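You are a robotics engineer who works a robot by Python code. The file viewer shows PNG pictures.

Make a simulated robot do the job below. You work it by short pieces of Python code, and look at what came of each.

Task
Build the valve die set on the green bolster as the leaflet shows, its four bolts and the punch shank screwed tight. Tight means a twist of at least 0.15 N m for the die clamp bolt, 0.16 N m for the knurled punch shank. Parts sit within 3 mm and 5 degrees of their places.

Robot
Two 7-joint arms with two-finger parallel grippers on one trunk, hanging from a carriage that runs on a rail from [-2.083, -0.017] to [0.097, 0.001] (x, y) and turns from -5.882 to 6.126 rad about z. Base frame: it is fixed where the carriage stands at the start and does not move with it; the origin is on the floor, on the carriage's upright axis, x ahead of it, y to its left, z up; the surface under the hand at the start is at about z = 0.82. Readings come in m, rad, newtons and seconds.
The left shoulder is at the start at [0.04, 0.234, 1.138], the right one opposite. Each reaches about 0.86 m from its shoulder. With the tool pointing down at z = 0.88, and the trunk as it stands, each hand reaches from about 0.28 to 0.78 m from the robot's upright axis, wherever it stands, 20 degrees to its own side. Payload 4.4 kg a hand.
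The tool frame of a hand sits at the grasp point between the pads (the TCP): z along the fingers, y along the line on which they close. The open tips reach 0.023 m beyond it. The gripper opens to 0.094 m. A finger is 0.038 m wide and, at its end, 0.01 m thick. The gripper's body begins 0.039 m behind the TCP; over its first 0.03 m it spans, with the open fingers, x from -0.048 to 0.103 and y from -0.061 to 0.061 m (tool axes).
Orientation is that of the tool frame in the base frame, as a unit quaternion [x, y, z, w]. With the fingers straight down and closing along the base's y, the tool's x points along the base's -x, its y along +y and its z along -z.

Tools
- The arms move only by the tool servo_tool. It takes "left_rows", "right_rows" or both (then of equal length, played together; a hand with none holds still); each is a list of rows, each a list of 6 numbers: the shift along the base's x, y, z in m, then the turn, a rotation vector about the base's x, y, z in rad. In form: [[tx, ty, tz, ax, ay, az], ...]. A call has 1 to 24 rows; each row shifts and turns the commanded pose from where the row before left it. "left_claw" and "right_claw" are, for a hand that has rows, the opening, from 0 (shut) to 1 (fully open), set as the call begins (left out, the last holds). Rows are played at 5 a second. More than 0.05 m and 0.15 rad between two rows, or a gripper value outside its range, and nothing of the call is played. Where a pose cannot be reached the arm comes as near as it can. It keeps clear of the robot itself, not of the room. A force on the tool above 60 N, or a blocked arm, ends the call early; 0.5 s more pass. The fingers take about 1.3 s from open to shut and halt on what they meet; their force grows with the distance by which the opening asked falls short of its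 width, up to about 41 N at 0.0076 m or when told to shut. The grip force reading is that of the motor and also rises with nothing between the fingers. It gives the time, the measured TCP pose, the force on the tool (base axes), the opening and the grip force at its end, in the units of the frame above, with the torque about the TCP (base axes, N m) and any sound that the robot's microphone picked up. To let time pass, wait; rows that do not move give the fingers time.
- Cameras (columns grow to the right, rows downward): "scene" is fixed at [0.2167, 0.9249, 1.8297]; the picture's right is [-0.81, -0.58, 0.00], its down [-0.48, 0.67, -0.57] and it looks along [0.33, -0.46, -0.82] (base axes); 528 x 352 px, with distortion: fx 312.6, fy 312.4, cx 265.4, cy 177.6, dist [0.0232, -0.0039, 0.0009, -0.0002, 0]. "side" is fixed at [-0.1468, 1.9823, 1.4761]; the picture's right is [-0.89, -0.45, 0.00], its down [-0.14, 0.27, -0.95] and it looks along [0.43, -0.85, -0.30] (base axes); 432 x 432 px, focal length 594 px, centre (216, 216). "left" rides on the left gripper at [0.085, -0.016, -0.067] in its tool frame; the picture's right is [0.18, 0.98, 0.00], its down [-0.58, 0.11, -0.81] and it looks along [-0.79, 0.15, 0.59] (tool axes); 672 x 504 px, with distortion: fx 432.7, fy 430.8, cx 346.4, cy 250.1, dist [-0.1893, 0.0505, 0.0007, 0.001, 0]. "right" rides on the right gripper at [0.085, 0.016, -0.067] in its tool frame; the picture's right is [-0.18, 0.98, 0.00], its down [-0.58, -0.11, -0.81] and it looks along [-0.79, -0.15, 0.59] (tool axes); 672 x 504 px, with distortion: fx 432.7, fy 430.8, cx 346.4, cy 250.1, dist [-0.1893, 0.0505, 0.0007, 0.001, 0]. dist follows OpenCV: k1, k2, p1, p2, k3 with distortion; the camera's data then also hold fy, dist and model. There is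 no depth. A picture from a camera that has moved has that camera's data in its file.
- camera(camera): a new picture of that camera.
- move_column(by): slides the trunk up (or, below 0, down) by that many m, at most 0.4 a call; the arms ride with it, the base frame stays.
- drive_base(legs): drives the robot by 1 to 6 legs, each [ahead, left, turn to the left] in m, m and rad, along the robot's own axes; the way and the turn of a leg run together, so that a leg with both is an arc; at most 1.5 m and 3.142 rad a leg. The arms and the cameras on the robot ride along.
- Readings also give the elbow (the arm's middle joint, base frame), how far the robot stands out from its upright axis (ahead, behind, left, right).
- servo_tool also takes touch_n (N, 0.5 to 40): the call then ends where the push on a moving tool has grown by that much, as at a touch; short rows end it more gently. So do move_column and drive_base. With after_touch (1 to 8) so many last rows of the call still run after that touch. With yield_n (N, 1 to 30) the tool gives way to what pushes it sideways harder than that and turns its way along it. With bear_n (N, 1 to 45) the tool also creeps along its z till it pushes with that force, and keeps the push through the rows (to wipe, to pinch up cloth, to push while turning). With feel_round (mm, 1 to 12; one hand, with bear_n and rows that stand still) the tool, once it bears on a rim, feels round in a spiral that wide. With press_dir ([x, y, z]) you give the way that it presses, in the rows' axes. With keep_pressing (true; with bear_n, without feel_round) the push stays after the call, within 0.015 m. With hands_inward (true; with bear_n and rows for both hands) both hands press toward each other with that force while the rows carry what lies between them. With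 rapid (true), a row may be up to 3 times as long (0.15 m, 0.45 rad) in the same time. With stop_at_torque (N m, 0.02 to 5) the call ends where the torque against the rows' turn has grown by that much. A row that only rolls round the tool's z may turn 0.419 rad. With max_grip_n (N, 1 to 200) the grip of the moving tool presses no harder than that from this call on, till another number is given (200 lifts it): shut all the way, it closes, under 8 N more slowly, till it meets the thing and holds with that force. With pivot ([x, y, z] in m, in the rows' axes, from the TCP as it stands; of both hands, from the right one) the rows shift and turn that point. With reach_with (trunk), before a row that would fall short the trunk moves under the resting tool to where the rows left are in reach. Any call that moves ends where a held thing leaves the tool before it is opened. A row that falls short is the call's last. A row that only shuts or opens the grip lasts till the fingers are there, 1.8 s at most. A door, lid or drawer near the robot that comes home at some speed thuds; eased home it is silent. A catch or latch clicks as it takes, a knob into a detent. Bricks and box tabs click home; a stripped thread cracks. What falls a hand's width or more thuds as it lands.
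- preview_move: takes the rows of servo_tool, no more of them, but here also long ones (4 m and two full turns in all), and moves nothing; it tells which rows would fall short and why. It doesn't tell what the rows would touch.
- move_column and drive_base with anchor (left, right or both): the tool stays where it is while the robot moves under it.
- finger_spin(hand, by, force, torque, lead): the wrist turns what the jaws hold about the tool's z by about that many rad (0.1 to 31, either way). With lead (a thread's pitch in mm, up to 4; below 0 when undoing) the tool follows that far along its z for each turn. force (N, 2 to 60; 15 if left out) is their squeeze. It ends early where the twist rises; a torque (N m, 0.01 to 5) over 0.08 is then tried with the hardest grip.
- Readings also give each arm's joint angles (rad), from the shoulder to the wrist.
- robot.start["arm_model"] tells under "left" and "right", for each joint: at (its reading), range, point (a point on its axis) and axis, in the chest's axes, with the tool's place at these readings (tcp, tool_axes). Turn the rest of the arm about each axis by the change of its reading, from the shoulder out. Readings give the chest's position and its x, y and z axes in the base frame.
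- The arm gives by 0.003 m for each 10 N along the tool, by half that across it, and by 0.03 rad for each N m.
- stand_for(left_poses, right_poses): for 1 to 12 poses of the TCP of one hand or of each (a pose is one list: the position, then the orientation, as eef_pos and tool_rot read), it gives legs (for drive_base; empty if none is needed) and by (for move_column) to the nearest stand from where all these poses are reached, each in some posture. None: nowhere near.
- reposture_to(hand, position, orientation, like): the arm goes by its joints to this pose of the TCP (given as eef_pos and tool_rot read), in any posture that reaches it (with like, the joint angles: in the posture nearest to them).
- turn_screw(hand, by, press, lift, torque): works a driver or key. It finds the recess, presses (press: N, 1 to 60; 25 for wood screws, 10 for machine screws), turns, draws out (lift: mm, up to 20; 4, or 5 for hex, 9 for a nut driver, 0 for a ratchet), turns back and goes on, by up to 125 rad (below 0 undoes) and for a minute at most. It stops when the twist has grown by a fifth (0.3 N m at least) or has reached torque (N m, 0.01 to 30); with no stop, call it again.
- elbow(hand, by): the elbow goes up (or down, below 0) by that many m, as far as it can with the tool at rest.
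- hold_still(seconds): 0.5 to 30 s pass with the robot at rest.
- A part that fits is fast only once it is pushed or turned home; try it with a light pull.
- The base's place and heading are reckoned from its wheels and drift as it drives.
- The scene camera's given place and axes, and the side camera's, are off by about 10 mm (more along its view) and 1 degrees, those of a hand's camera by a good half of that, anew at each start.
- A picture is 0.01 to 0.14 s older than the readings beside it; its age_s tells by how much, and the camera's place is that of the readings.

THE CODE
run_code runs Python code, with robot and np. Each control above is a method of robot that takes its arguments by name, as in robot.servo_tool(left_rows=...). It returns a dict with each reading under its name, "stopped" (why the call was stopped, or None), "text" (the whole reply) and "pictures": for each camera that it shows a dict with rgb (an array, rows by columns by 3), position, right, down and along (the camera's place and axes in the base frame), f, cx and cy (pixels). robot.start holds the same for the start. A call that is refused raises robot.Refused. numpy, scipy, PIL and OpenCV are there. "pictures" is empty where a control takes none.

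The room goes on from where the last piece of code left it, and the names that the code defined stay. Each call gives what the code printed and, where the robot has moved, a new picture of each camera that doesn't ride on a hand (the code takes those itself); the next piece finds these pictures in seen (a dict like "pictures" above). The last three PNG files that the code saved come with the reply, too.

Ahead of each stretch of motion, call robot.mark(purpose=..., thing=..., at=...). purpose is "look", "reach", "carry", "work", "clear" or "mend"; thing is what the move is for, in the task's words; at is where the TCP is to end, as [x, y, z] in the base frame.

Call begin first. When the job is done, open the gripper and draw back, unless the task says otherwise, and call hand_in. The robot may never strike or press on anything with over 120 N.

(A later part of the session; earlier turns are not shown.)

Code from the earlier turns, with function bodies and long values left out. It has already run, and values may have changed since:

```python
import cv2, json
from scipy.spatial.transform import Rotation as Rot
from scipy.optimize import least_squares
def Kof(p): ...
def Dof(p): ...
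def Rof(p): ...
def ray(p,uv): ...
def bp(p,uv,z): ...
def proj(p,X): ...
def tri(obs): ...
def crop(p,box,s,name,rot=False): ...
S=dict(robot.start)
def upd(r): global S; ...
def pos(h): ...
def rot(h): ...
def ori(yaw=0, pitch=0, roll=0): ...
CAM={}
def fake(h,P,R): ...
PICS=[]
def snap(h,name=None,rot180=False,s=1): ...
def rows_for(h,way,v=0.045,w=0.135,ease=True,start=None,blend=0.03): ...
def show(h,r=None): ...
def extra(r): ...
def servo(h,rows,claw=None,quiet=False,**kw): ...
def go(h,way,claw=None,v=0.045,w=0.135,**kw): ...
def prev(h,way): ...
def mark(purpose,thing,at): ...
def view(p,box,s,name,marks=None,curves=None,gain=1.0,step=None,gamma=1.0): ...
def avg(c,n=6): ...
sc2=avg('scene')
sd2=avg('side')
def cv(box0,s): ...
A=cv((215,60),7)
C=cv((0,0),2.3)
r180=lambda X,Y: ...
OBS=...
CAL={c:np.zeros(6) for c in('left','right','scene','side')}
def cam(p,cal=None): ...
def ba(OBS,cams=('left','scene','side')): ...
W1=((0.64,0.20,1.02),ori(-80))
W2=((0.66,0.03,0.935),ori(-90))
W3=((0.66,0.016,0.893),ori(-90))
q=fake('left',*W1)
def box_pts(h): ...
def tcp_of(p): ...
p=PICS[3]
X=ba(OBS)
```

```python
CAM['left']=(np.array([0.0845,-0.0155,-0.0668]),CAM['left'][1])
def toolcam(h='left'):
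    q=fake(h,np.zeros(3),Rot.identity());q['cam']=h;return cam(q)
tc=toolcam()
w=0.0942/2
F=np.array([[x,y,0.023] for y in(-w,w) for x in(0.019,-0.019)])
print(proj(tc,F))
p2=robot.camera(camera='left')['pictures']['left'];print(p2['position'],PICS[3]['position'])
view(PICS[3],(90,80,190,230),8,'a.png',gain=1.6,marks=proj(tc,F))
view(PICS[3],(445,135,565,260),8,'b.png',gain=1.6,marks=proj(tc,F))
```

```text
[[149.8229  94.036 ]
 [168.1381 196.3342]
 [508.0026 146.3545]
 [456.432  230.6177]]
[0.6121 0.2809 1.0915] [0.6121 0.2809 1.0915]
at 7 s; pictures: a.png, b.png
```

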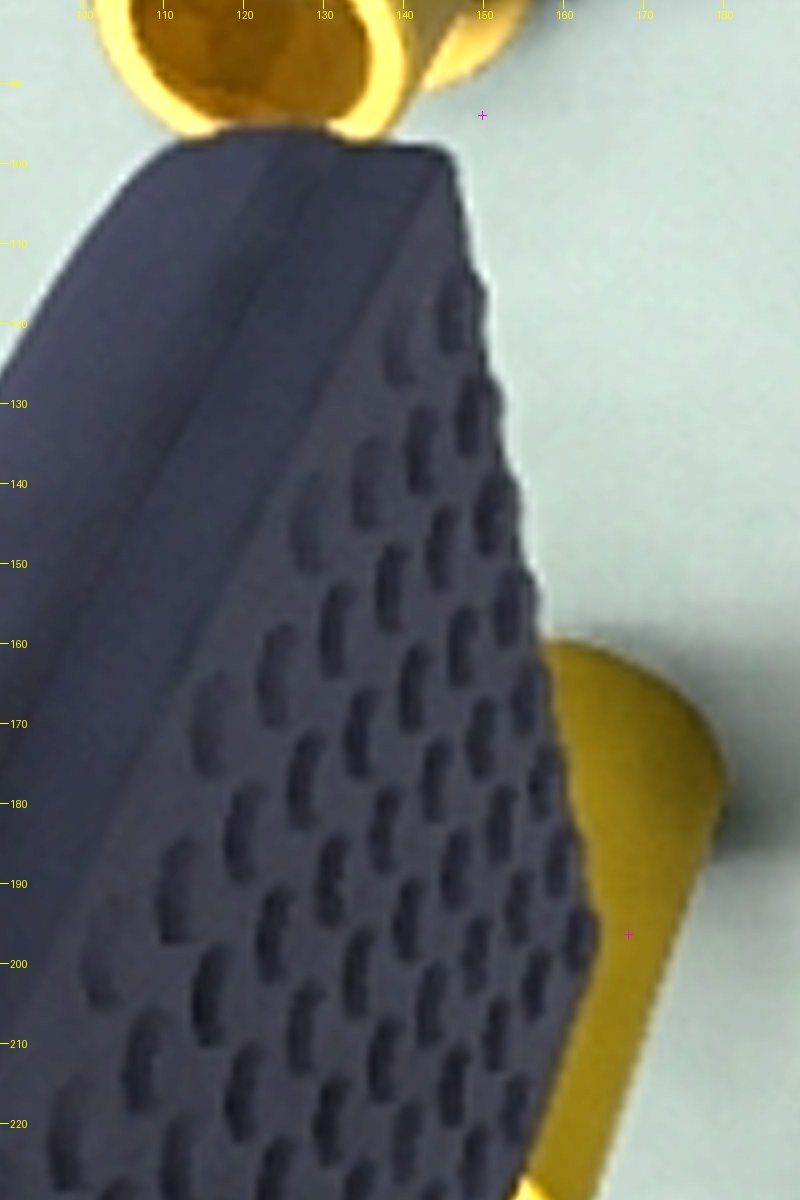

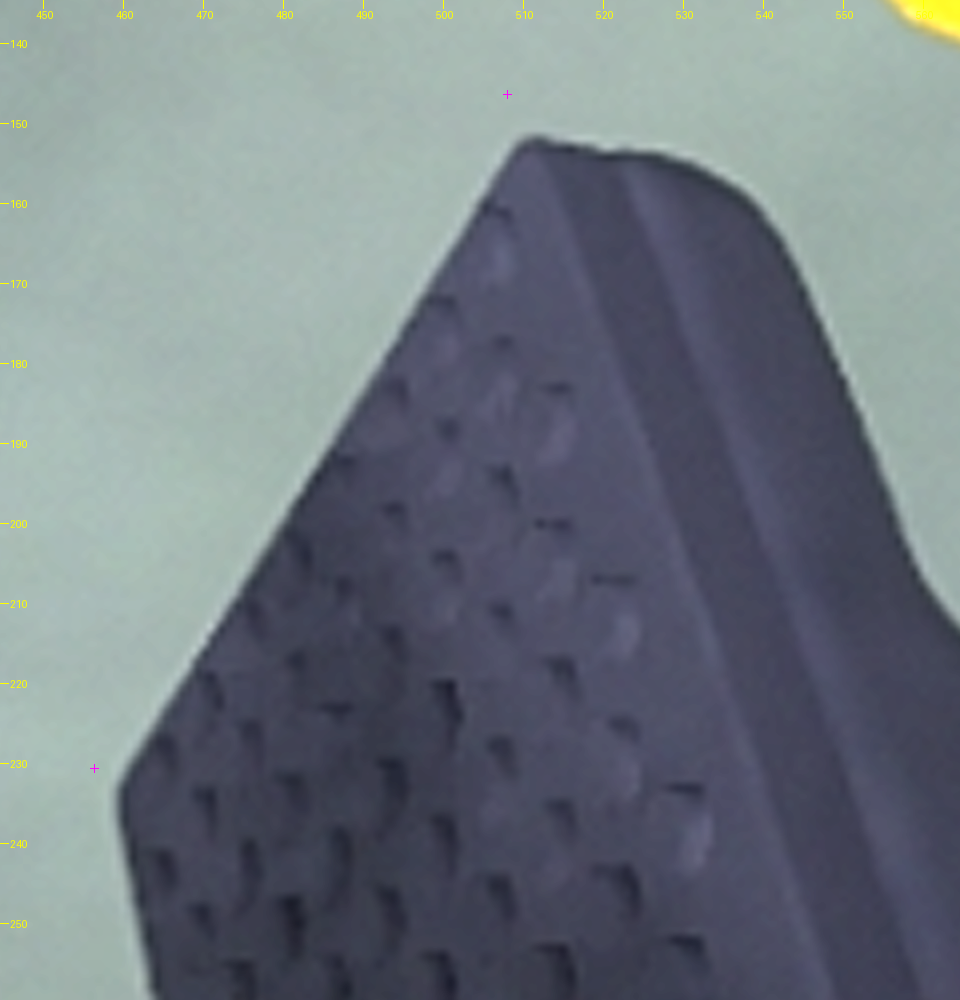

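```python
print(bp(cam(PICS[3]),C(598,555),0.850),bp(cam(PICS[3]),C(597,545),0.850))
r=go('left',[((0.658,0.045,0.935),ori(-90))],claw=0.33)
p=snap('left');view(p,(170,0,480,340),3.5,'a.png',gain=1.3,marks=proj(cam(p),[X[n] for n in ['pin','pinb','bolt4']]))
print(tcp_of(p)[0])
```

```text
[ 0.6552 -0.0428  0.85  ] [ 0.6535 -0.0364  0.85  ]
   > left joints allow a turn about the tool's z of: [2.094, -3.84]
left t 8.5 pos [0.6565 0.0464 0.9348] yaw/-pitch/roll [-89.92  -0.08  -0.57] F [0.9, 0.2, 0.2] T [0.04, 0.01, -0.06] w 0.0316 g 0.1 | stop: None
pic 4 left
[0.6567 0.0478 0.9358]
at 9 s; pictures: scene, side, a.png
```

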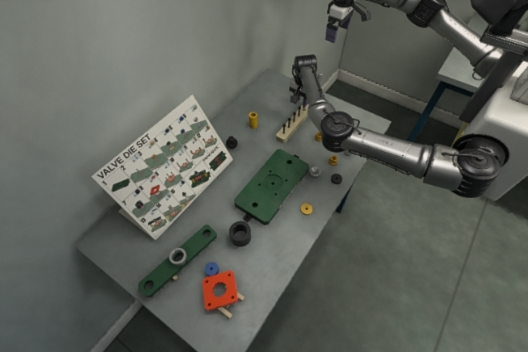

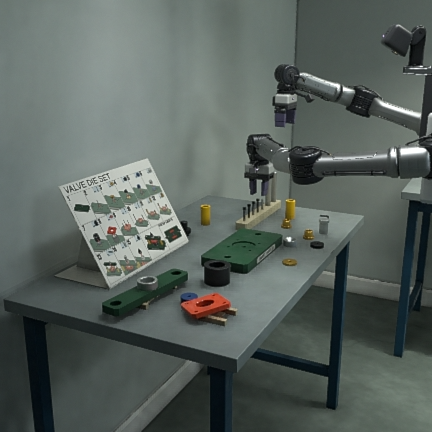

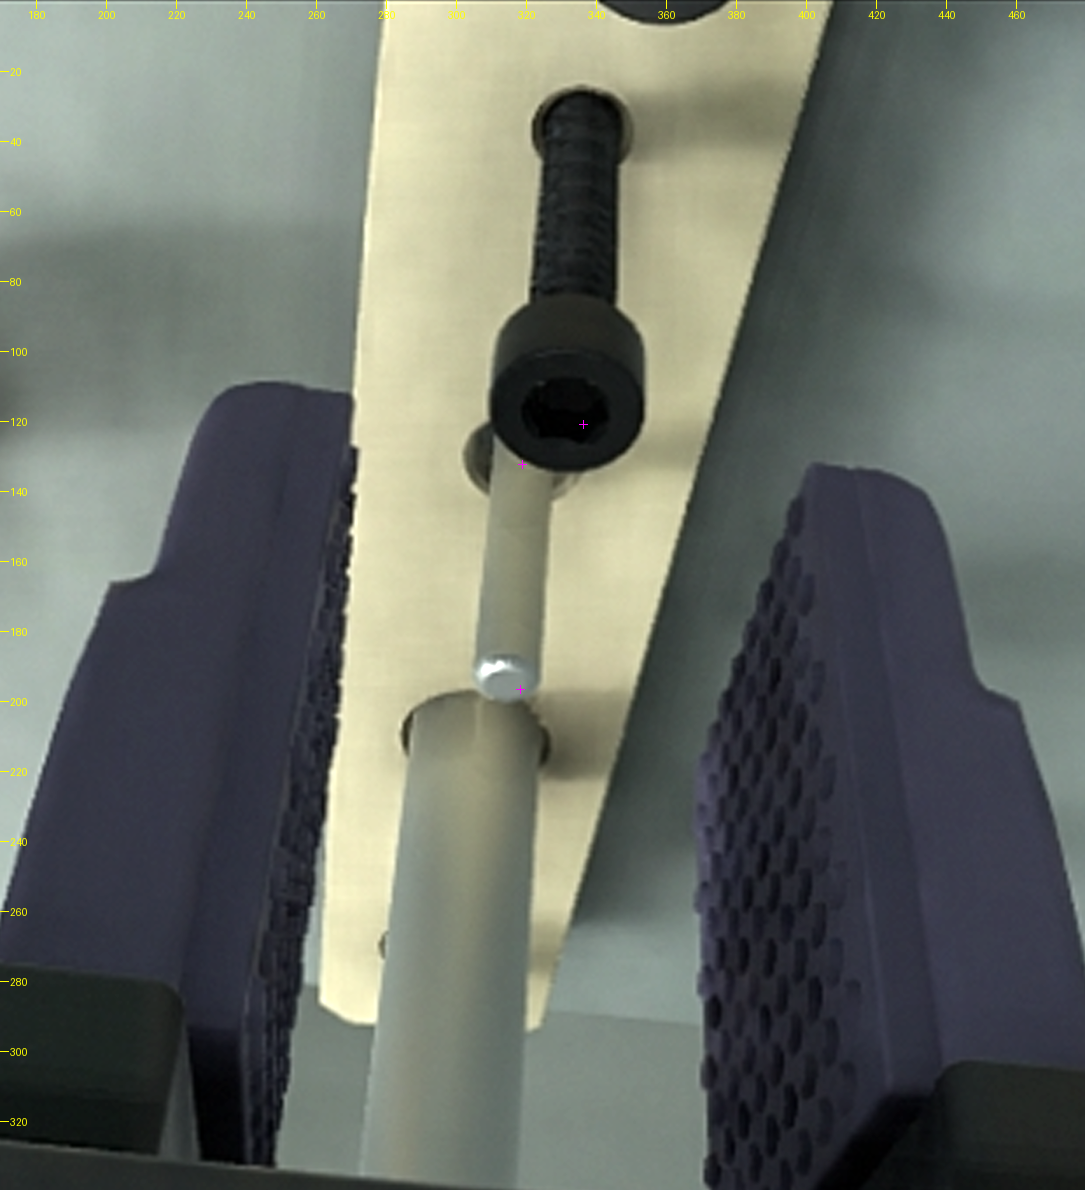

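```python
def pj(K,D,c):
    x=c[:,0]/c[:,2];y=c[:,1]/c[:,2];r2=x*x+y*y;k=1+D[0]*r2+D[1]*r2*r2
    return np.c_[K[0,0]*(x*k+2*D[2]*x*y+D[3]*(r2+2*x*x))+K[0,2],K[1,1]*(y*k+D[2]*(r2+2*y*y)+2*D[3]*x*y)+K[1,2]]
def proj(p,X):
    X=np.atleast_2d(np.array(X,float));return pj(Kof(p),Dof(p),(X-p['position'])@Rof(p))
def cam(p,cal=None,dp=None):
    cal=CAL if cal is None else cal
    d=cal[p['cam']].copy();q=dict(p)
    if dp is None: dp=p.get('dp')
    if dp is not None: d=d+dp
    W=Rof(p);U,_,Vt=np.linalg.svd(W);W=U@Vt
    q['position']=np.array(p['position'])+W@d[:3]
    W=W@cv2.Rodrigues(d[3:6])[0]
    q.update(right=W[:,0],down=W[:,1],along=W[:,2]);return q
TC0=fake('left',np.zeros(3),Rot.identity());TC0['cam']='left';TC0.pop('dp',None)
FING=[(0.0942,1,-1,(146.0,97.8)),(0.0942,-1,-1,(163.0,199.0)),(0.0942,1,1,(510.0,151.3)),(0.0942,-1,1,(459.0,233.5))]
D4=cv((170,0),3.5)
FING+=[(0.0316,1,-1,D4(353,394)),(0.0316,1,1,D4(809,463))]
PRI=[]   # extra residual functions of the point dict
def ba(OBS,cams=('left','scene','side'),verbose=()):
    names=list(OBS);X0=[X[n] if n in X else tri([(cam(p),uv) for p,uv in OBS[n]])[0] for n in names]
    pics={}
    for i,n in enumerate(names):
        for p,uv in OBS[n]:
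            e=pics.setdefault(id(p),[p,[],[]]);e[1].append(i);e[2].append(uv)
    pl=list(pics.values());hp=[e[0] for e in pl if e[0]['cam'] in('left','right')]
    n0=6*len(cams);n1=n0+6*len(hp);n2=n1+3
    def f(x):
        cal=dict(CAL);res=[]
        for i,c in enumerate(cams):
            cal[c]=x[6*i:6*i+6];k=0.5 if c in('left','right') else 1
            res+=[cal[c][:3]/(0.008*k),cal[c][3:]/(0.012*k)]
        Xs=x[n2:].reshape(-1,3);j=0
        for p,idx,uv in pl:
            if p['cam'] in('left','right'):
                dp=x[n0+6*j:n0+6*j+6];j+=1;res+=[dp[:3]/0.0006,dp[3:]/0.0015];sg=0.5
            else: dp=np.zeros(6);sg=0.3
            res.append(((proj(cam(p,cal,dp),Xs[idx])-np.array(uv))/sg).ravel())
        fx,fy,fz=x[n1:n2]
        res.append(np.array([(fx-0.0185)/0.001,(fy-0.0005)/0.0007,(fz-0.0222)/0.0007]))
        tcq=cam(TC0,cal,np.zeros(6))
        res.append(((proj(tcq,[[sx*fx,sy*(w/2+fy),fz] for w,sx,sy,uv in FING])-np.array([e[3] for e in FING]))/1.0).ravel())
        XD=dict(zip(names,Xs))
        for g in PRI: res.append(np.atleast_1d(g(XD)))
        return np.concatenate(res)
    x0=np.r_[np.concatenate([CAL[c] for c in cams]),np.concatenate([p.get('dp',np.zeros(6)) for p in hp]),[0.0185,0.0005,0.0222],np.ravel(X0)]
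    s=least_squares(f,x0,loss='soft_l1',x_scale=0.001,f_scale=1.5,max_nfev=40)
    for i,c in enumerate(cams): CAL[c]=s.x[6*i:6*i+6];print(c,CAL[c])
    for j,p in enumerate(hp): p['dp']=s.x[n0+6*j:n0+6*j+6]
    print('dp mm',[(p['id'],np.round(p['dp'][:3]*1000,1).tolist()) for p in hp])
    fx,fy,fz=s.x[n1:n2];print('finger',s.x[n1:n2],np.round(proj(cam(TC0),[[sx*fx,sy*(w/2+fy),fz] for w,sx,sy,uv in FING])-np.array([e[3] for e in FING]),1).tolist())
    Xn=dict(zip(names,s.x[n2:].reshape(-1,3)))
    for n in verbose: print(n,Xn[n],[np.round(proj(cam(p),Xn[n])[0]-uv,1).tolist() for p,uv in OBS[n]])
    return Xn
p=PICS[4]
OBS['pin'].append((p,D4(507,681)));OBS['pinb'].append((p,D4(523,458)));OBS['bolt4'].append((p,D4(566,410)))
OBS['bolt4b']=[(p,D4(582,131)),(sc2,A(588,390))]
OBS['pil1b']=[(p,D4(476,741)),(PICS[3],C(599,555))]
PRI.append(lambda X:np.r_[(X['pil1b'][2]-X['pinb'][2])/0.0002,(X['bolt4b'][2]-X['pinb'][2])/0.0002,(X['bolt1b'][2]-X['pinb'][2])/0.0003])
PRI.append(lambda X:np.array([(X[n][2]-X['hR'][2])/0.0002 for n in['hL','bNR','bNL','bFR','bFL']]))
X=ba(OBS,verbose=['pin','pinb','bolt4','bolt4b','pil1b','pil1','hc','hR','hL','gold'])
print(tcp_of(p)[0],pos('left'))
```

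```text
left [ 0.0056 -0.0003  0.0008 -0.0067  0.0013 -0.0015]
scene [ 0.0055 -0.0006 -0.0095 -0.0293 -0.0024  0.0088]
side [ 0.0059 -0.      0.0027  0.0068 -0.0016 -0.004 ]
dp mm [(0, [0.3, 0.3, -0.0]), (3, [-0.3, -0.3, 0.0]), (4, [0.4, 0.3, 0.1]), (2, [-0.3, 0.0, -0.4]), (1, [0.1, -0.2, 0.4])]
finger [0.0186 0.0007 0.0221] [[-0.9, 0.6], [1.3, -0.3], [0.4, -0.2], [0.0, -0.0], [-0.0, 0.2], [-0.3, -0.5]]
pin [0.6573 0.0111 0.8878] [[0.4, -0.2], [-0.1, 0.3], [-0.4, -1.3], [0.3, 0.1]]
pinb [0.6568 0.0118 0.8499] [[-0.0, 0.1], [0.3, -0.0], [0.4, -0.5], [1.2, 0.2], [-0.2, 0.1]]
bolt4 [0.6566 0.0579 0.9007] [[0.3, -0.2], [-0.0, -0.3], [-0.9, -0.3], [0.3, 0.0]]
bolt4b [0.6566 0.0568 0.8499] [[-0.0, 0.0], [-0.1, 0.2]]
pil1b [ 0.6571 -0.0433  0.8499] [[-0.5, -0.3], [1.6, 1.4]]
pil1 [ 0.6555 -0.0374  0.9655] [[-0.1, -0.0], [0.1, 0.0]]
hc [0.5537 0.4034 0.8462] [[0.2, -0.2], [-0.4, -0.0], [0.1, -0.2]]
hR [0.5551 0.2896 0.8517] [[-0.1, 0.0], [-0.1, 0.1], [-0.0, -0.1]]
hL [0.5528 0.5181 0.8516] [[0.1, -0.1], [0.3, -0.0], [0.1, 0.5]]
gold [0.3987 0.4148 0.8296] [[-0.2, -0.0], [0.1, 0.0]]
[0.6567 0.0478 0.9358] [0.6565 0.0464 0.9348]
at 9 s; pictures: none, as the robot has not moved
```

```python
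CAM['left']=(np.array([0.0847,-0.0156,-0.067]),CAM['left'][1])
TC0=fake('left',np.zeros(3),Rot.identity());TC0['cam']='left';TC0.pop('dp',None)
def snap(h='left',n=3):
    ps=[robot.camera(camera=h)['pictures'][h] for i in range(n)]
    p=dict(ps[-1]);p['rgb']=np.round(np.mean([q['rgb'] for q in ps],0)).astype(np.uint8)
    p['cam']=h;p['id']=len(PICS);p['w']=S[h+'_grip_width']
    P1,R1=tcp_of(p);P2,R2=pos(h),rot(h)
    if np.linalg.norm(P1-P2)<0.003:
        P1=(P1+P2)/2;R1=Rot.from_rotvec((R2*R1.inv()).as_rotvec()/2)*R1
    else: print('pose differs',P1,P2)
    q=fake(h,P1,R1)
    for k in('position','right','down','along'): p[k]=q[k]
    p['P']=P1;p['R']=R1;p['Q']=R1.as_quat()
    PICS.append(p);print('pic',p['id'],'tcp',P1)
    return p
def grip(h,claw,**kw): return servo(h,[[0]*6],claw,**kw)
def up(dz,h='left'): return pos(h)+np.array([0,0,dz])
T=np.array([0.6570,0.0183,0.893])
r=go('left',[(T,ori(-90))],v=0.02)
r=grip('left',0)
p=snap();view(p,(170,0,480,340),3.5,'a.png',gain=1.3)
```

```text
> left joints allow a turn about the tool's z of: [2.094, -3.84]
left t 9.8 pos [0.6579 0.0188 0.8928] yaw/-pitch/roll [-89.84  -0.16   0.16] F [-0.5, 0.7, 0.9] T [0.0, -0.02, -0.02] w 0.0316 g 0.0 | stop: None
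   > left joints allow a turn about the tool's z of: [2.094, -3.84]
left t 10.8 pos [0.6584 0.0177 0.8926] yaw/-pitch/roll [-89.84  -0.16   0.16] F [0.6, 0.2, 0.0] T [0.02, -0.04, 0.01] w 0.0062 g 40.8 | stop: None
pic 5 tcp [0.6586 0.0178 0.8923]
at 11 s; pictures: scene, side, a.png
```

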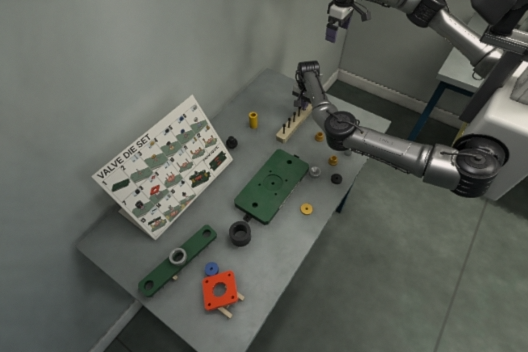

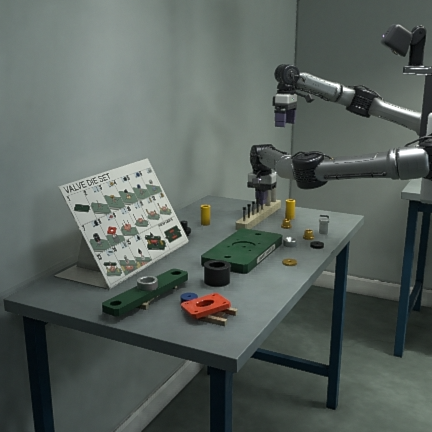

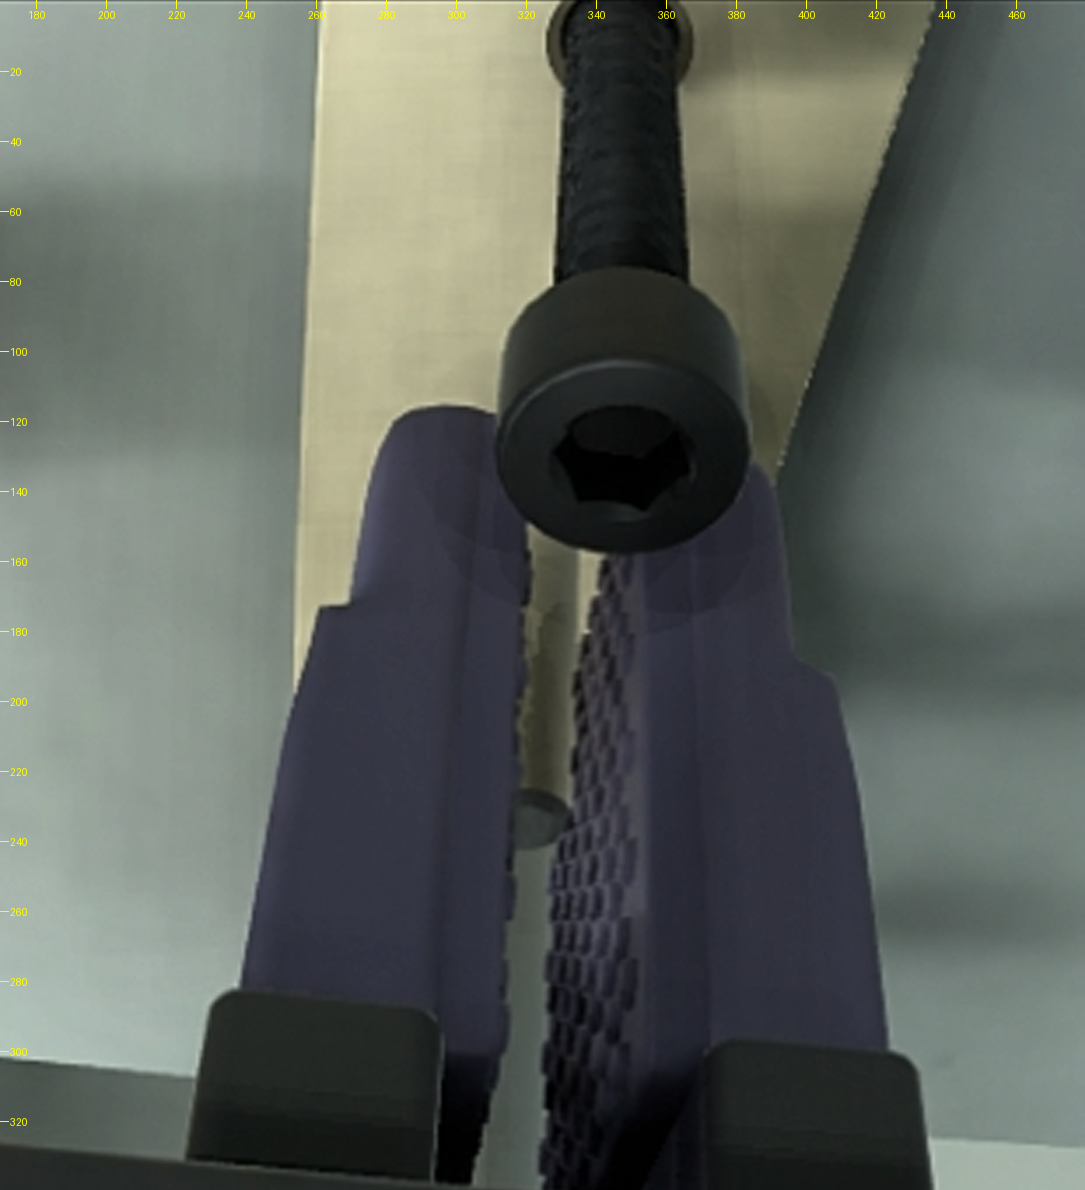

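```python
p=PICS[5]
print('pin top in tool',p['R'].inv().apply(bp(cam(p),D4(536,822),0.8878)-p['P']))
pin_t=np.array([-0.0068,0,0])
Rp=ori(-10);HC=X['hc'].copy()
T=np.r_[HC[:2],0.932]-Rp.apply(pin_t)
mark('carry','pin',np.r_[T[:2],0.90])
P0=pos('left')
rows=rows_for('left',[(P0+[0,0,0.042],None)],v=0.015,ease=False)
rows+=rows_for('left',[((0.615,0.07,0.955),ori(-80)),((0.56,0.36,0.95),ori(-15)),(T,Rp)],start=(P0+[0,0,0.042],rot('left')))
print(len(rows))
r=servo('left',rows)
p=snap();view(p,(100,0,600,260),3,'a.png',gain=1.3,marks=proj(cam(p),[X[n] for n in ['hc','bNR','bNL','bFR','bFL']]))
```

```text
pin top in tool [-0.0053  0.0005  0.0045]
16
   > left joints allow a turn about the tool's z of: [3.316, -2.618]
left t 14.5 pos [0.5464 0.4043 0.9321] yaw/-pitch/roll [-10.44   0.26   0.32] F [-0.2, 0.0, -0.1] T [0.03, 0.02, 0.0] w 0.0062 g 40.9 | stop: None
pic 6 tcp [0.5464 0.4045 0.9321]
at 14 s; pictures: scene, side, a.png
```

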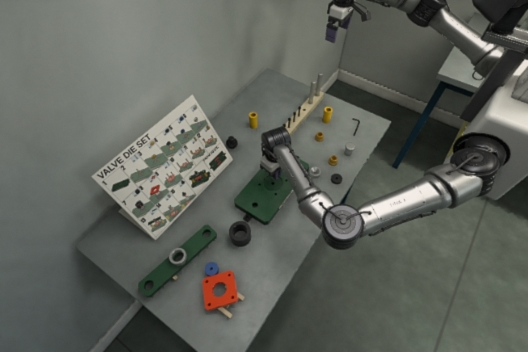

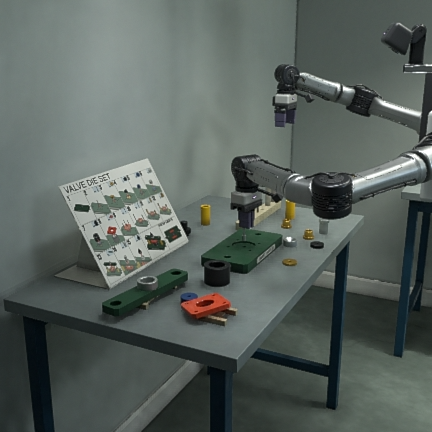

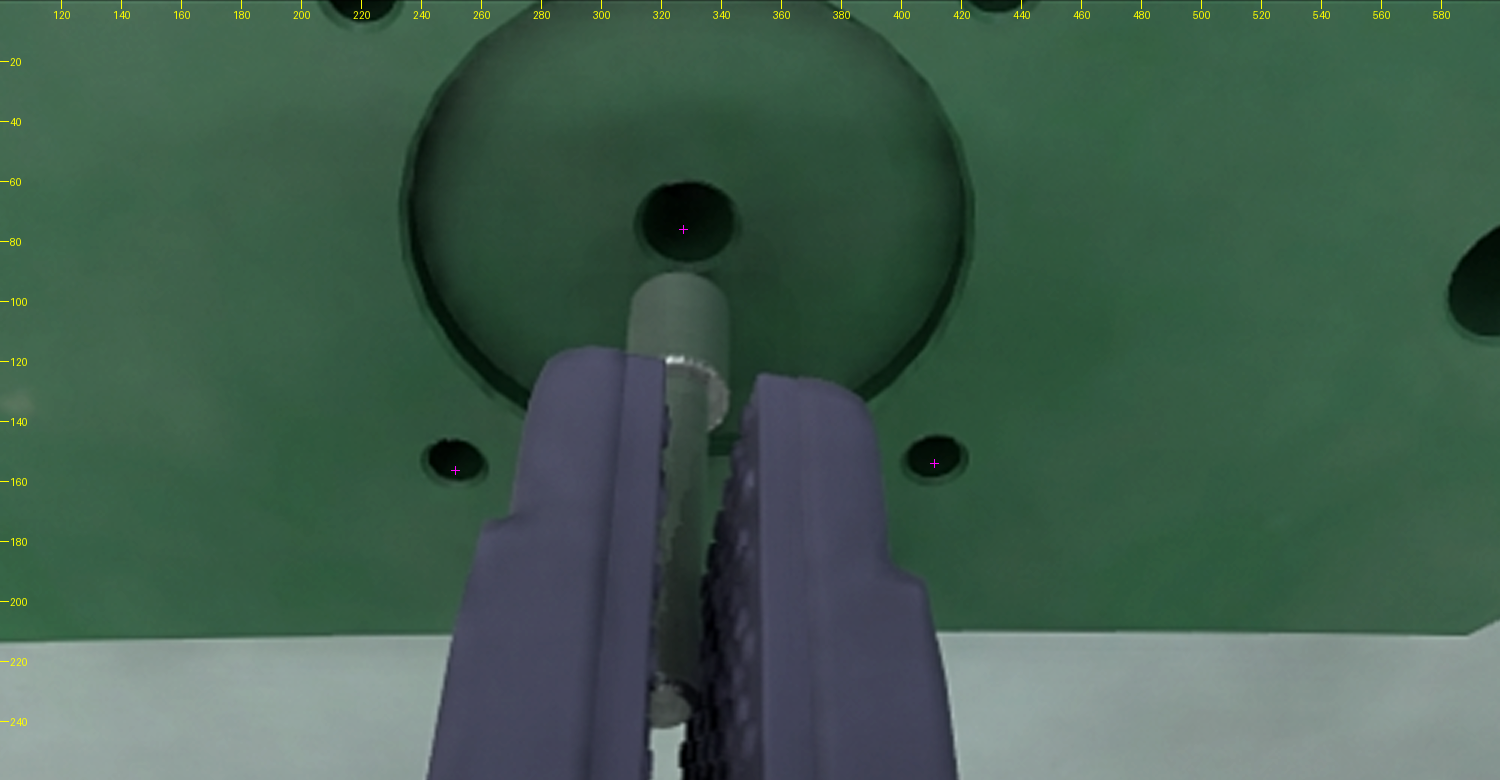

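```python
from scipy.ndimage import map_coordinates,gaussian_filter
def circ(c,r,n=72,R=None,a0=0,a1=360):
    a=np.radians(np.linspace(a0,a1,n,endpoint=False));v=np.c_[np.cos(a),np.sin(a),0*a]*r
    return np.array(c)+(v if R is None else R.apply(v))
def bpn(q,uvs,z):
    u=cv2.undistortPointsIter(np.array(uvs,float).reshape(-1,1,2),Kof(q),Dof(q),None,None,(3,100,1e-10)).reshape(-1,2)
    d=np.c_[u,np.ones(len(u))]@Rof(q).T;o=np.array(q['position']);return o+d*((z-o[2])/d[:,2])[:,None]
def fitxy(Pn,r=None,c0=None):
    c0=Pn[:,:2].mean(0) if c0 is None else np.array(c0[:2])
    r0=np.linalg.norm(Pn[:,:2]-c0,axis=1).mean()
    f=lambda x:(np.linalg.norm(Pn[:,:2]-x[:2],axis=1)-(x[2] if r is None else r))*1000
    s=least_squares(f,np.r_[c0,r0],loss='cauchy',f_scale=0.15,x_scale=0.001)
    return np.r_[s.x[:2],Pn[0,2]],(s.x[2] if r is None else r),np.median(np.abs(f(s.x)))
def clicks(q,uvs,z,r=None,c0=None):
    c,rr,e=fitxy(bpn(q,uvs,z),r,c0);print('circle',c,'D %.2f mm'%(2000*rr),'err %.2f'%e);return c,rr
def edges(q,c,r,pol=0,band=4,mask=None,ang=None,n=90,ch=None,thr=1.5):
    """edge points near a level circle; pol>0: brighter outside"""
    img=q['rgb'].astype(float)
    chans=[gaussian_filter(img[...,k],0.6) for k in range(3)] if ch is None else [gaussian_filter(img@np.array(ch,float),0.6)]
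    a=np.linspace(0,360,n,endpoint=False)
    U=proj(q,circ(c,r,n));U2=proj(q,circ(c,r,n,a0=0.5,a1=360.5));C0=proj(q,c)[0]
    out=[];t=np.arange(-band,band+0.01,0.2)
    for ai,u,u2 in zip(a,U,U2):
        if ang is not None and not any((ai-lo)%360<=(hi-lo) for lo,hi in ang): continue
        d=u2-u;nn=np.array([d[1],-d[0]])/np.linalg.norm(d)
        if nn@(u-C0)<0: nn=-nn
        pts=u+t[:,None]*nn
        if pts.min()<1 or pts[:,0].max()>img.shape[1]-2 or pts[:,1].max()>img.shape[0]-2: continue
        if mask is not None and mask[pts[:,1].round().astype(int),pts[:,0].round().astype(int)].any(): continue
        g=np.array([np.gradient(map_coordinates(cc,[pts[:,1],pts[:,0]],order=3,prefilter=False),0.2) for cc in chans])
        sc=np.sqrt((g**2).mean(0)) if pol==0 else pol*g.mean(0)
        k=np.argmax(sc)
        if 0<k<len(t)-1 and sc[k]>thr: out.append(pts[k])
    return np.array(out)
def fitc(q,c,r,pol=0,band=5,fixr=False,name='',**kw):
    c=np.array(c,float);r0=r
    for b in(band,max(2,band/2),2):
        E=edges(q,c,r,pol,b,**kw)
        if len(E)<6: print(name,'too few edges');return c,r,E
        c,r,e=fitxy(bpn(q,E,c[2]),r0 if fixr else None,c)
    print(name,c,'D %.2f mm'%(2000*r),'err %.2f n %d'%(e,len(E)));return c,r,E
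def fmask(p):
    a=gaussian_filter(p['rgb'].astype(float),(1,1,0))
    m=(a[...,2]>a[...,1]+4)&(a[...,0]>a[...,1]-6)&(a[...,2]>a[...,0]+3)
    return cv2.dilate(m.astype(np.uint8),np.ones((3,3)))>0
p=PICS[6];q=cam(p);zt=0.8516;m=fmask(p)
cs=[]
D6=cv((100,0),3)
for n,uv,r,z in[('hc',D6(688,221),0.0057,zt-0.006),('bFR',D6(455,459),0.0042,zt-0.001),('bFL',D6(935,456),0.0042,zt-0.001)]:
    c,rr,E=fitc(q,bp(q,uv,z),r,pol=1,mask=m,name=n);cs.append(E)
c,rr,E=fitc(q,[0.5535,0.4035,zt],0.0378,pol=1,band=3,mask=m,name='recess');cs.append(E)
view(p,(225,0,435,250),6,'a.png',gain=1.8,curves=cs)
```

```text
hc [0.5528 0.4039 0.8456] D 12.33 mm err 0.09 n 87
bFR [0.5895 0.3683 0.8506] D 8.26 mm err 0.01 n 87
bFL [0.5892 0.4399 0.8506] D 8.23 mm err 0.08 n 87
recess [0.5536 0.4039 0.8516] D 73.78 mm err 0.06 n 42
at 14 s; pictures: a.png
```

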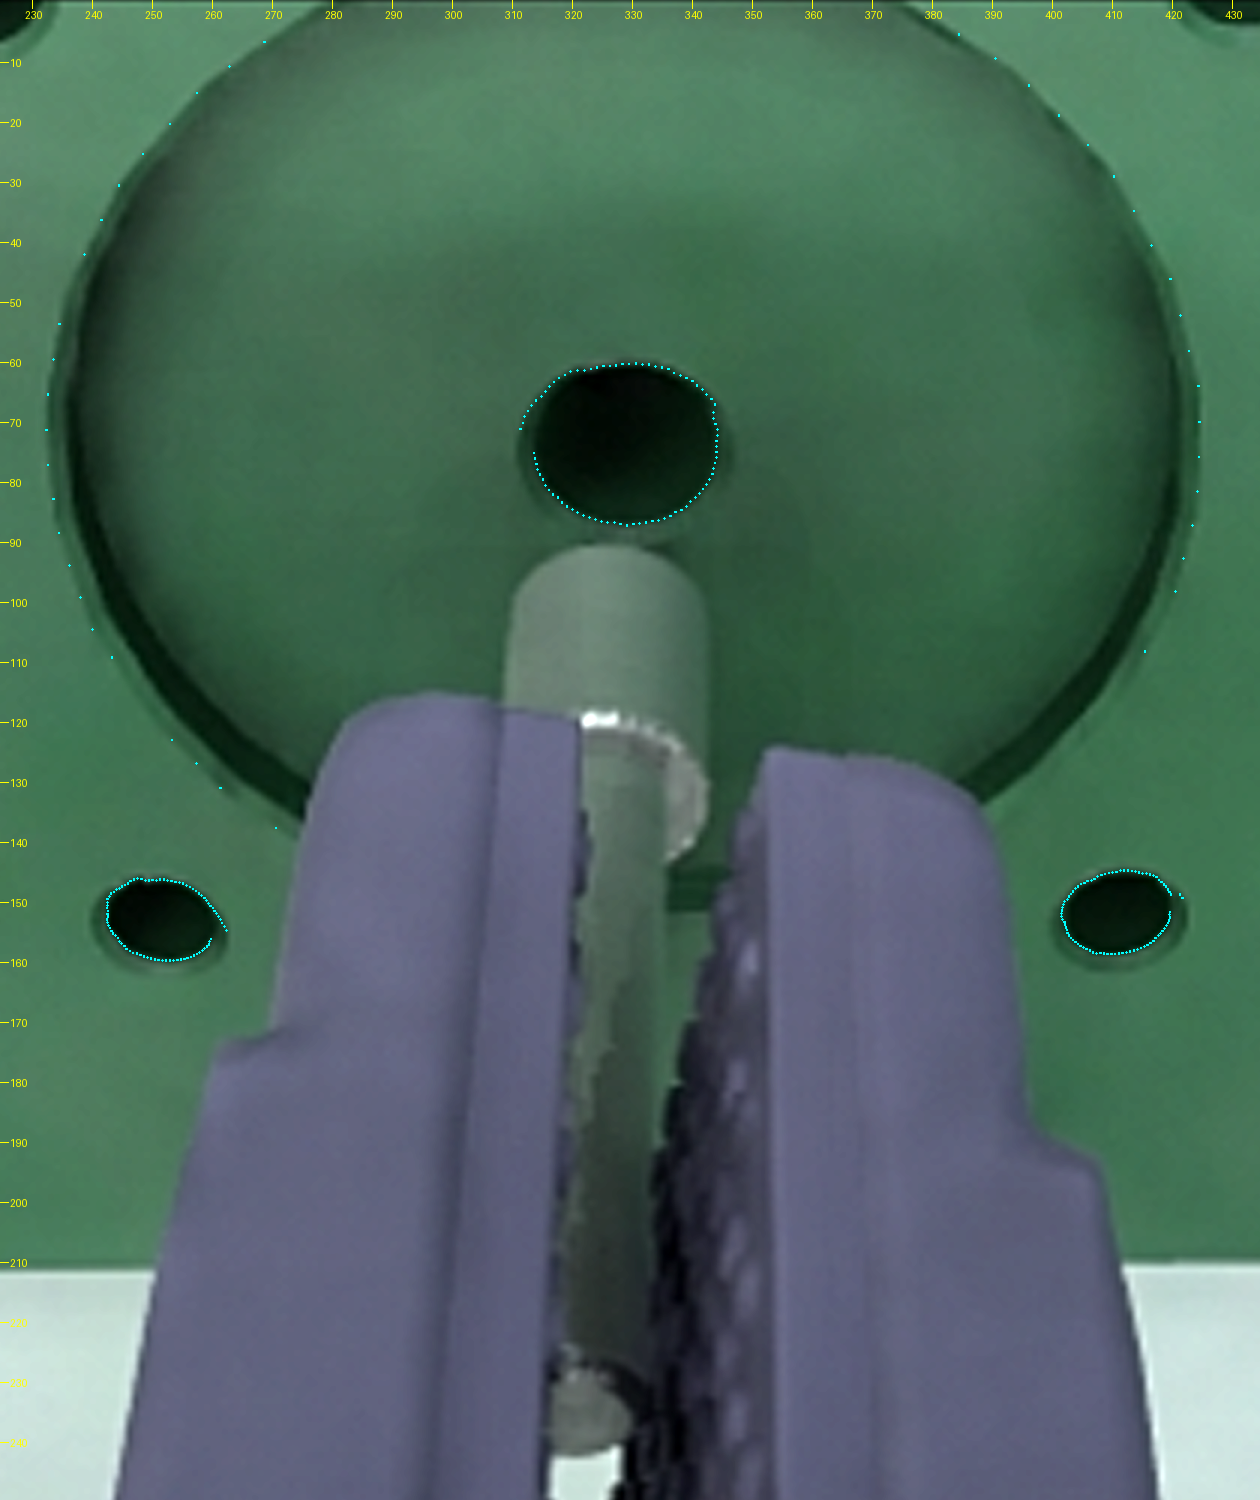

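```python
E6=cv((225,0),6);tc=cam(TC0)
bot=[E6(*a) for a in[(514,600),(530,574),(560,554),(607,544),(650,552),(685,573),(706,605)]]
stp=[E6(*a) for a in[(590,711),(625,713),(660,726),(692,750),(709,790),(704,825),(685,850)]]
for z in(0.060,0.064,0.068,0.072): clicks(tc,bot,z)
for z in(0.040,0.044,0.048,0.052): clicks(tc,stp,z)
for z in(0.003,0.0045,0.006): print(bp(tc,E6(578,1413),z))
for uv in[E6(504,700),E6(711,700),E6(708,620),E6(511,620)]:
    d=ray(tc,uv);o=tc['position'];print(o[1]+d[1]/d[0]*(-0.006-o[0]))
```

```text
circle [-0.0032 -0.0006  0.06  ] D 11.59 mm err 0.01
circle [-0.006  -0.0003  0.064 ] D 11.95 mm err 0.01
circle [-0.0088 -0.      0.068 ] D 12.32 mm err 0.02
circle [-0.0116  0.0003  0.072 ] D 12.69 mm err 0.02
circle [ 0.0005 -0.0009  0.04  ] D 11.01 mm err 0.01
circle [-0.0027 -0.0005  0.044 ] D 11.42 mm err 0.01
circle [-0.0059 -0.0002  0.048 ] D 11.83 mm err 0.01
circle [-0.0091  0.0001  0.052 ] D 12.25 mm err 0.01
[-0.0037 -0.0001  0.003 ]
[-0.0056  0.0001  0.0045]
[-0.0075  0.0003  0.006 ]
-0.006122313742458399
0.005838392403973236
0.005603179062665062
-0.006182962683874841
at 14 s; pictures: none, as the robot has not moved
```

```python
pin_b=np.array([-0.0059,-0.0002,0.0645]);HC=np.array([0.5536,0.4039,0.845])
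def shift_to(p,t_tool,target,Rt,h='left'):
    """TCP goal (in reading terms) that brings the tool point to target; p: the latest picture at this pose"""
    return np.array(target)-Rt.apply(t_tool)+(pos(h)-p['P'])
T=shift_to(p,pin_b,HC+[0,0,0.003],Rp)
r=go('left',[(T,Rp)],v=0.012)
p=snap();q=cam(p)
c,rr,E=fitc(q,[0.5535,0.4035,0.8516],0.037,pol=1,band=3,mask=fmask(p),name='recess')
for n in('bFR','bFL'): fitc(q,X[n]-[0,0,0.001],0.0042,pol=1,mask=fmask(p),name=n)
print('pin end',p['P']+p['R'].apply(pin_b))
view(p,(225,0,435,250),5,'a.png',gain=1.8,curves=[E])
```

```text
> left joints allow a turn about the tool's z of: [3.316, -2.618]
left t 15.4 pos [0.5473 0.4056 0.9133] yaw/-pitch/roll [-9.87 -0.11  0.01] F [0.2, 0.4, -1.1] T [0.0, 0.01, 0.04] w 0.0062 g 41.0 | stop: None
pic 7 tcp [0.5473 0.4056 0.9135]
recess [0.5519 0.4043 0.8516] D 71.61 mm err 0.12 n 61
bFR [0.5891 0.3689 0.8507] D 8.22 mm err 0.02 n 90
bFL [0.5886 0.4403 0.8507] D 8.17 mm err 0.02 n 85
pin end [0.5531 0.4043 0.849 ]
at 15 s; pictures: scene, side, a.png
```

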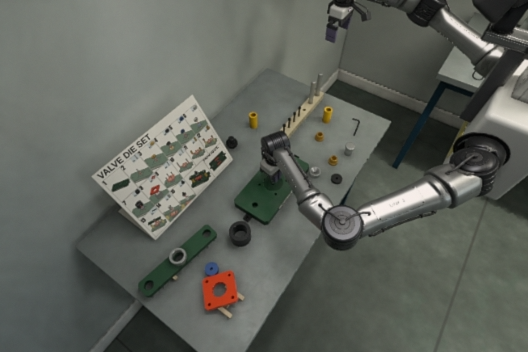

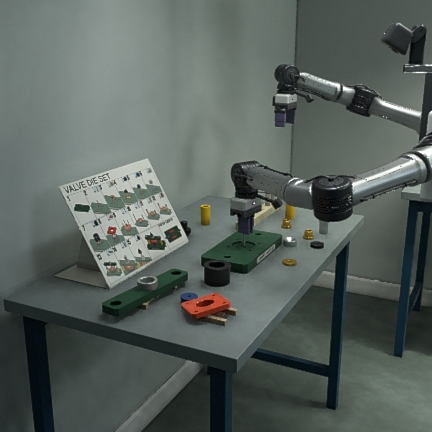

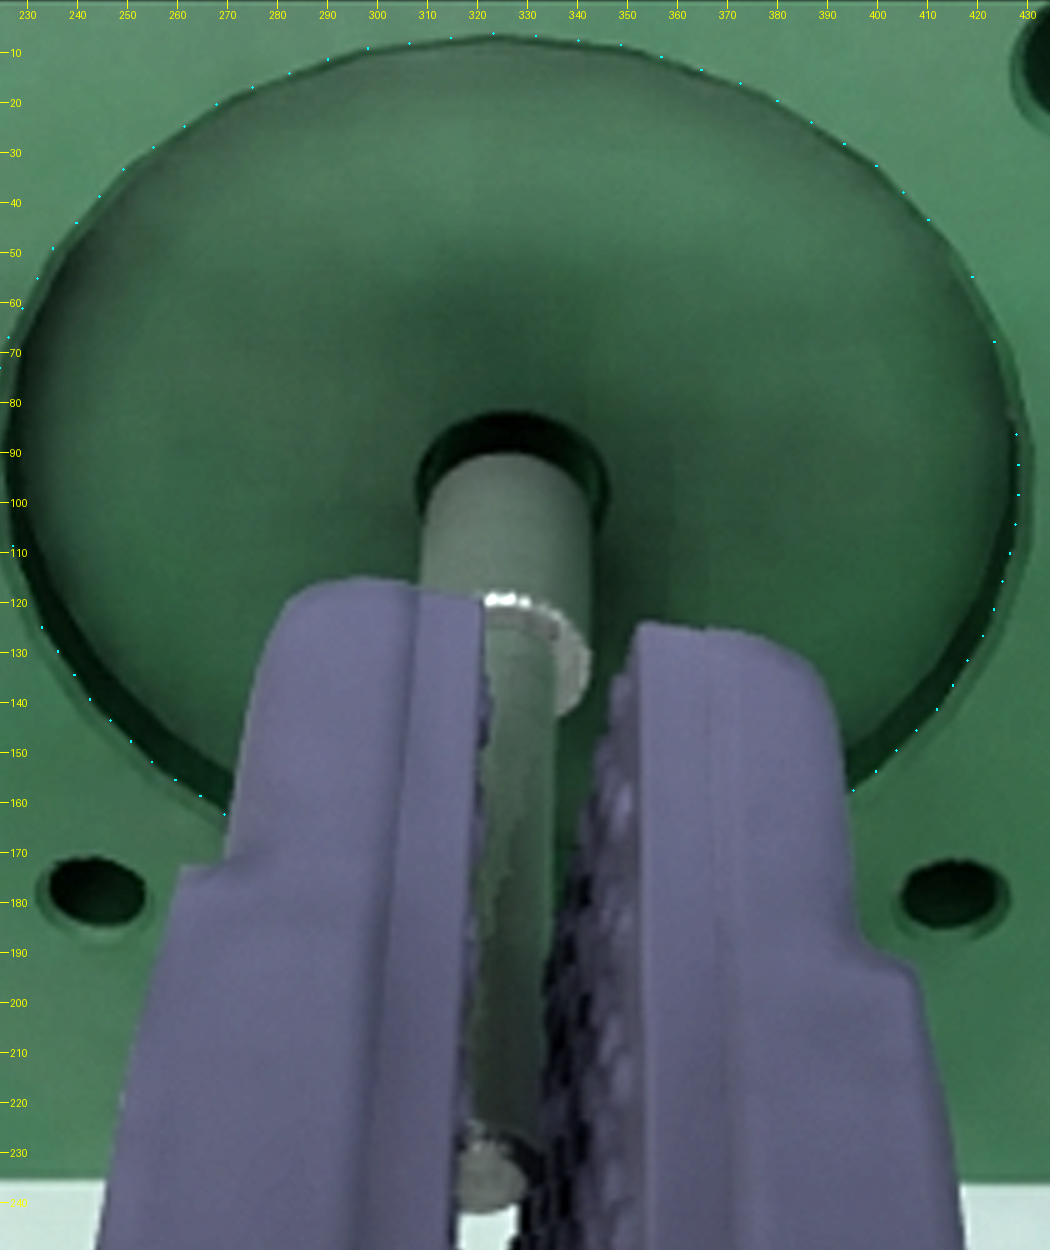

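```python
def down(d,touch,step=0.004,h='left',lat=(0,0),**kw):
    n=int(np.ceil(d/step));rows=[[0,0,-d/n,0,0,0] for i in range(n)]
    rows[0][0]+=lat[0];rows[0][1]+=lat[1]
    return servo(h,rows,touch_n=touch,**kw)
mark('work','pin',pos('left')-[0,0,0.022])
r=down(0.028,8,step=0.003)
p=snap();print('pin end',p['P']+p['R'].apply(pin_b))
view(p,(225,0,435,250),4,'a.png',gain=1.8)
```

```text
> left joints allow a turn about the tool's z of: [3.316, -2.618]
   > stopped in row 3 (left hand): the force on the tool changed by as much as was asked; the commanded pose now lies on the row's line, as far along as the tool got
left t 16.5 pos [0.548  0.4056 0.9105] yaw/-pitch/roll [-9.87 -0.01 -0.11] F [0.0, 0.5, 0.0] T [-0.01, 0.04, -0.01] w 0.0062 g 41.4 | stop: stopped in row 3 (left hand): the force on the tool changed by as much as was asked; the commanded pose now lies on the row's line, as far along as the tool got
pic 8 tcp [0.5472 0.4057 0.9107]
pin end [0.5529 0.4045 0.8462]
at 17 s; pictures: scene, side, a.png
```

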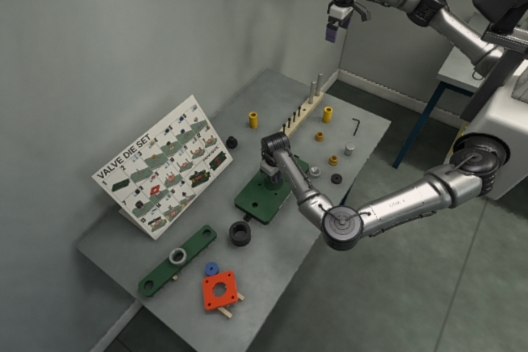

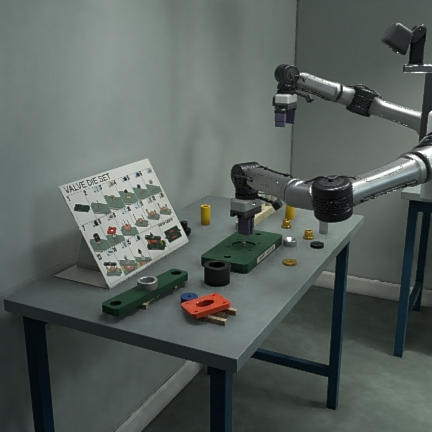

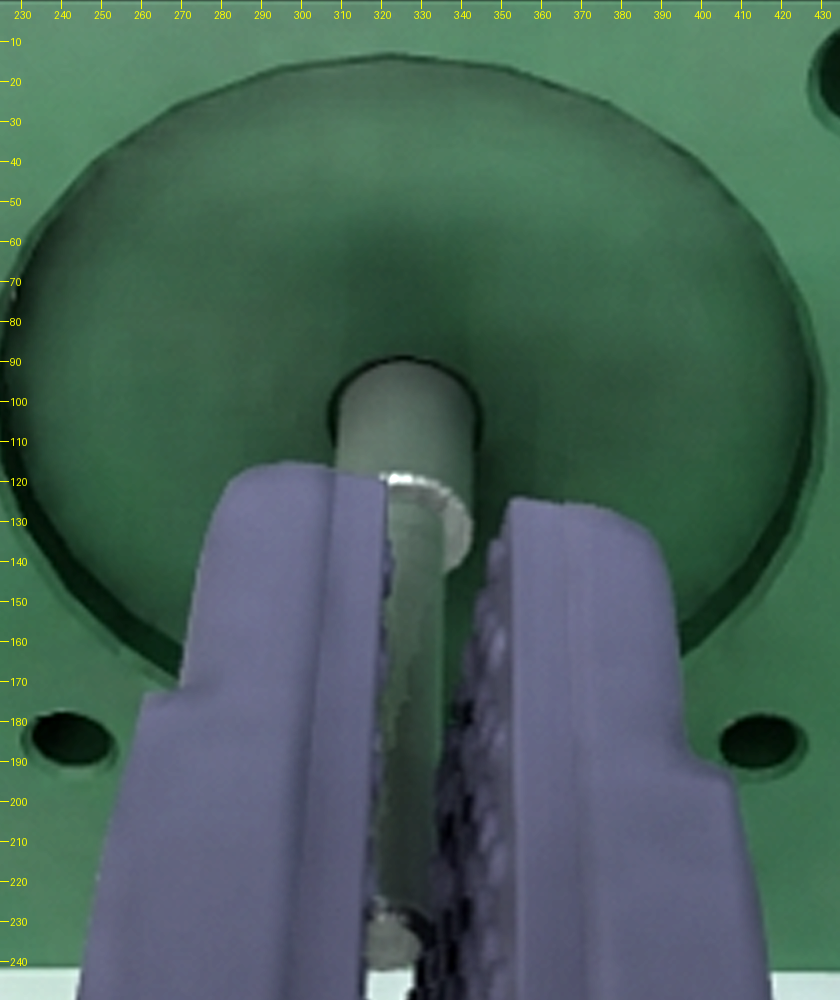

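```python
def feel(bear,rnd,h='left',n=3,**kw): return servo(h,[[0]*6]*n,bear_n=bear,feel_round=rnd,**kw)
r=feel(20,2)
p=snap();print('pin end',p['P']+p['R'].apply(pin_b))
view(p,(225,0,435,250),4,'a.png',gain=1.8)
```

```text
> left joints allow a turn about the tool's z of: [3.316, -2.618]
   > the left tool went since the first touch: [-0.0004, -0.0003, -0.0004]
left t 34.5 pos [0.547  0.4059 0.8943] yaw/-pitch/roll [-10.33  -0.93  -0.15] F [3.3, 0.9, 6.5] T [0.02, -0.25, 0.03] w 0.0062 g 41.5 | stop: None
pic 9 tcp [0.5469 0.4055 0.8942]
pin end [0.5536 0.4039 0.8298]
at 34 s; pictures: scene, side, a.png
```

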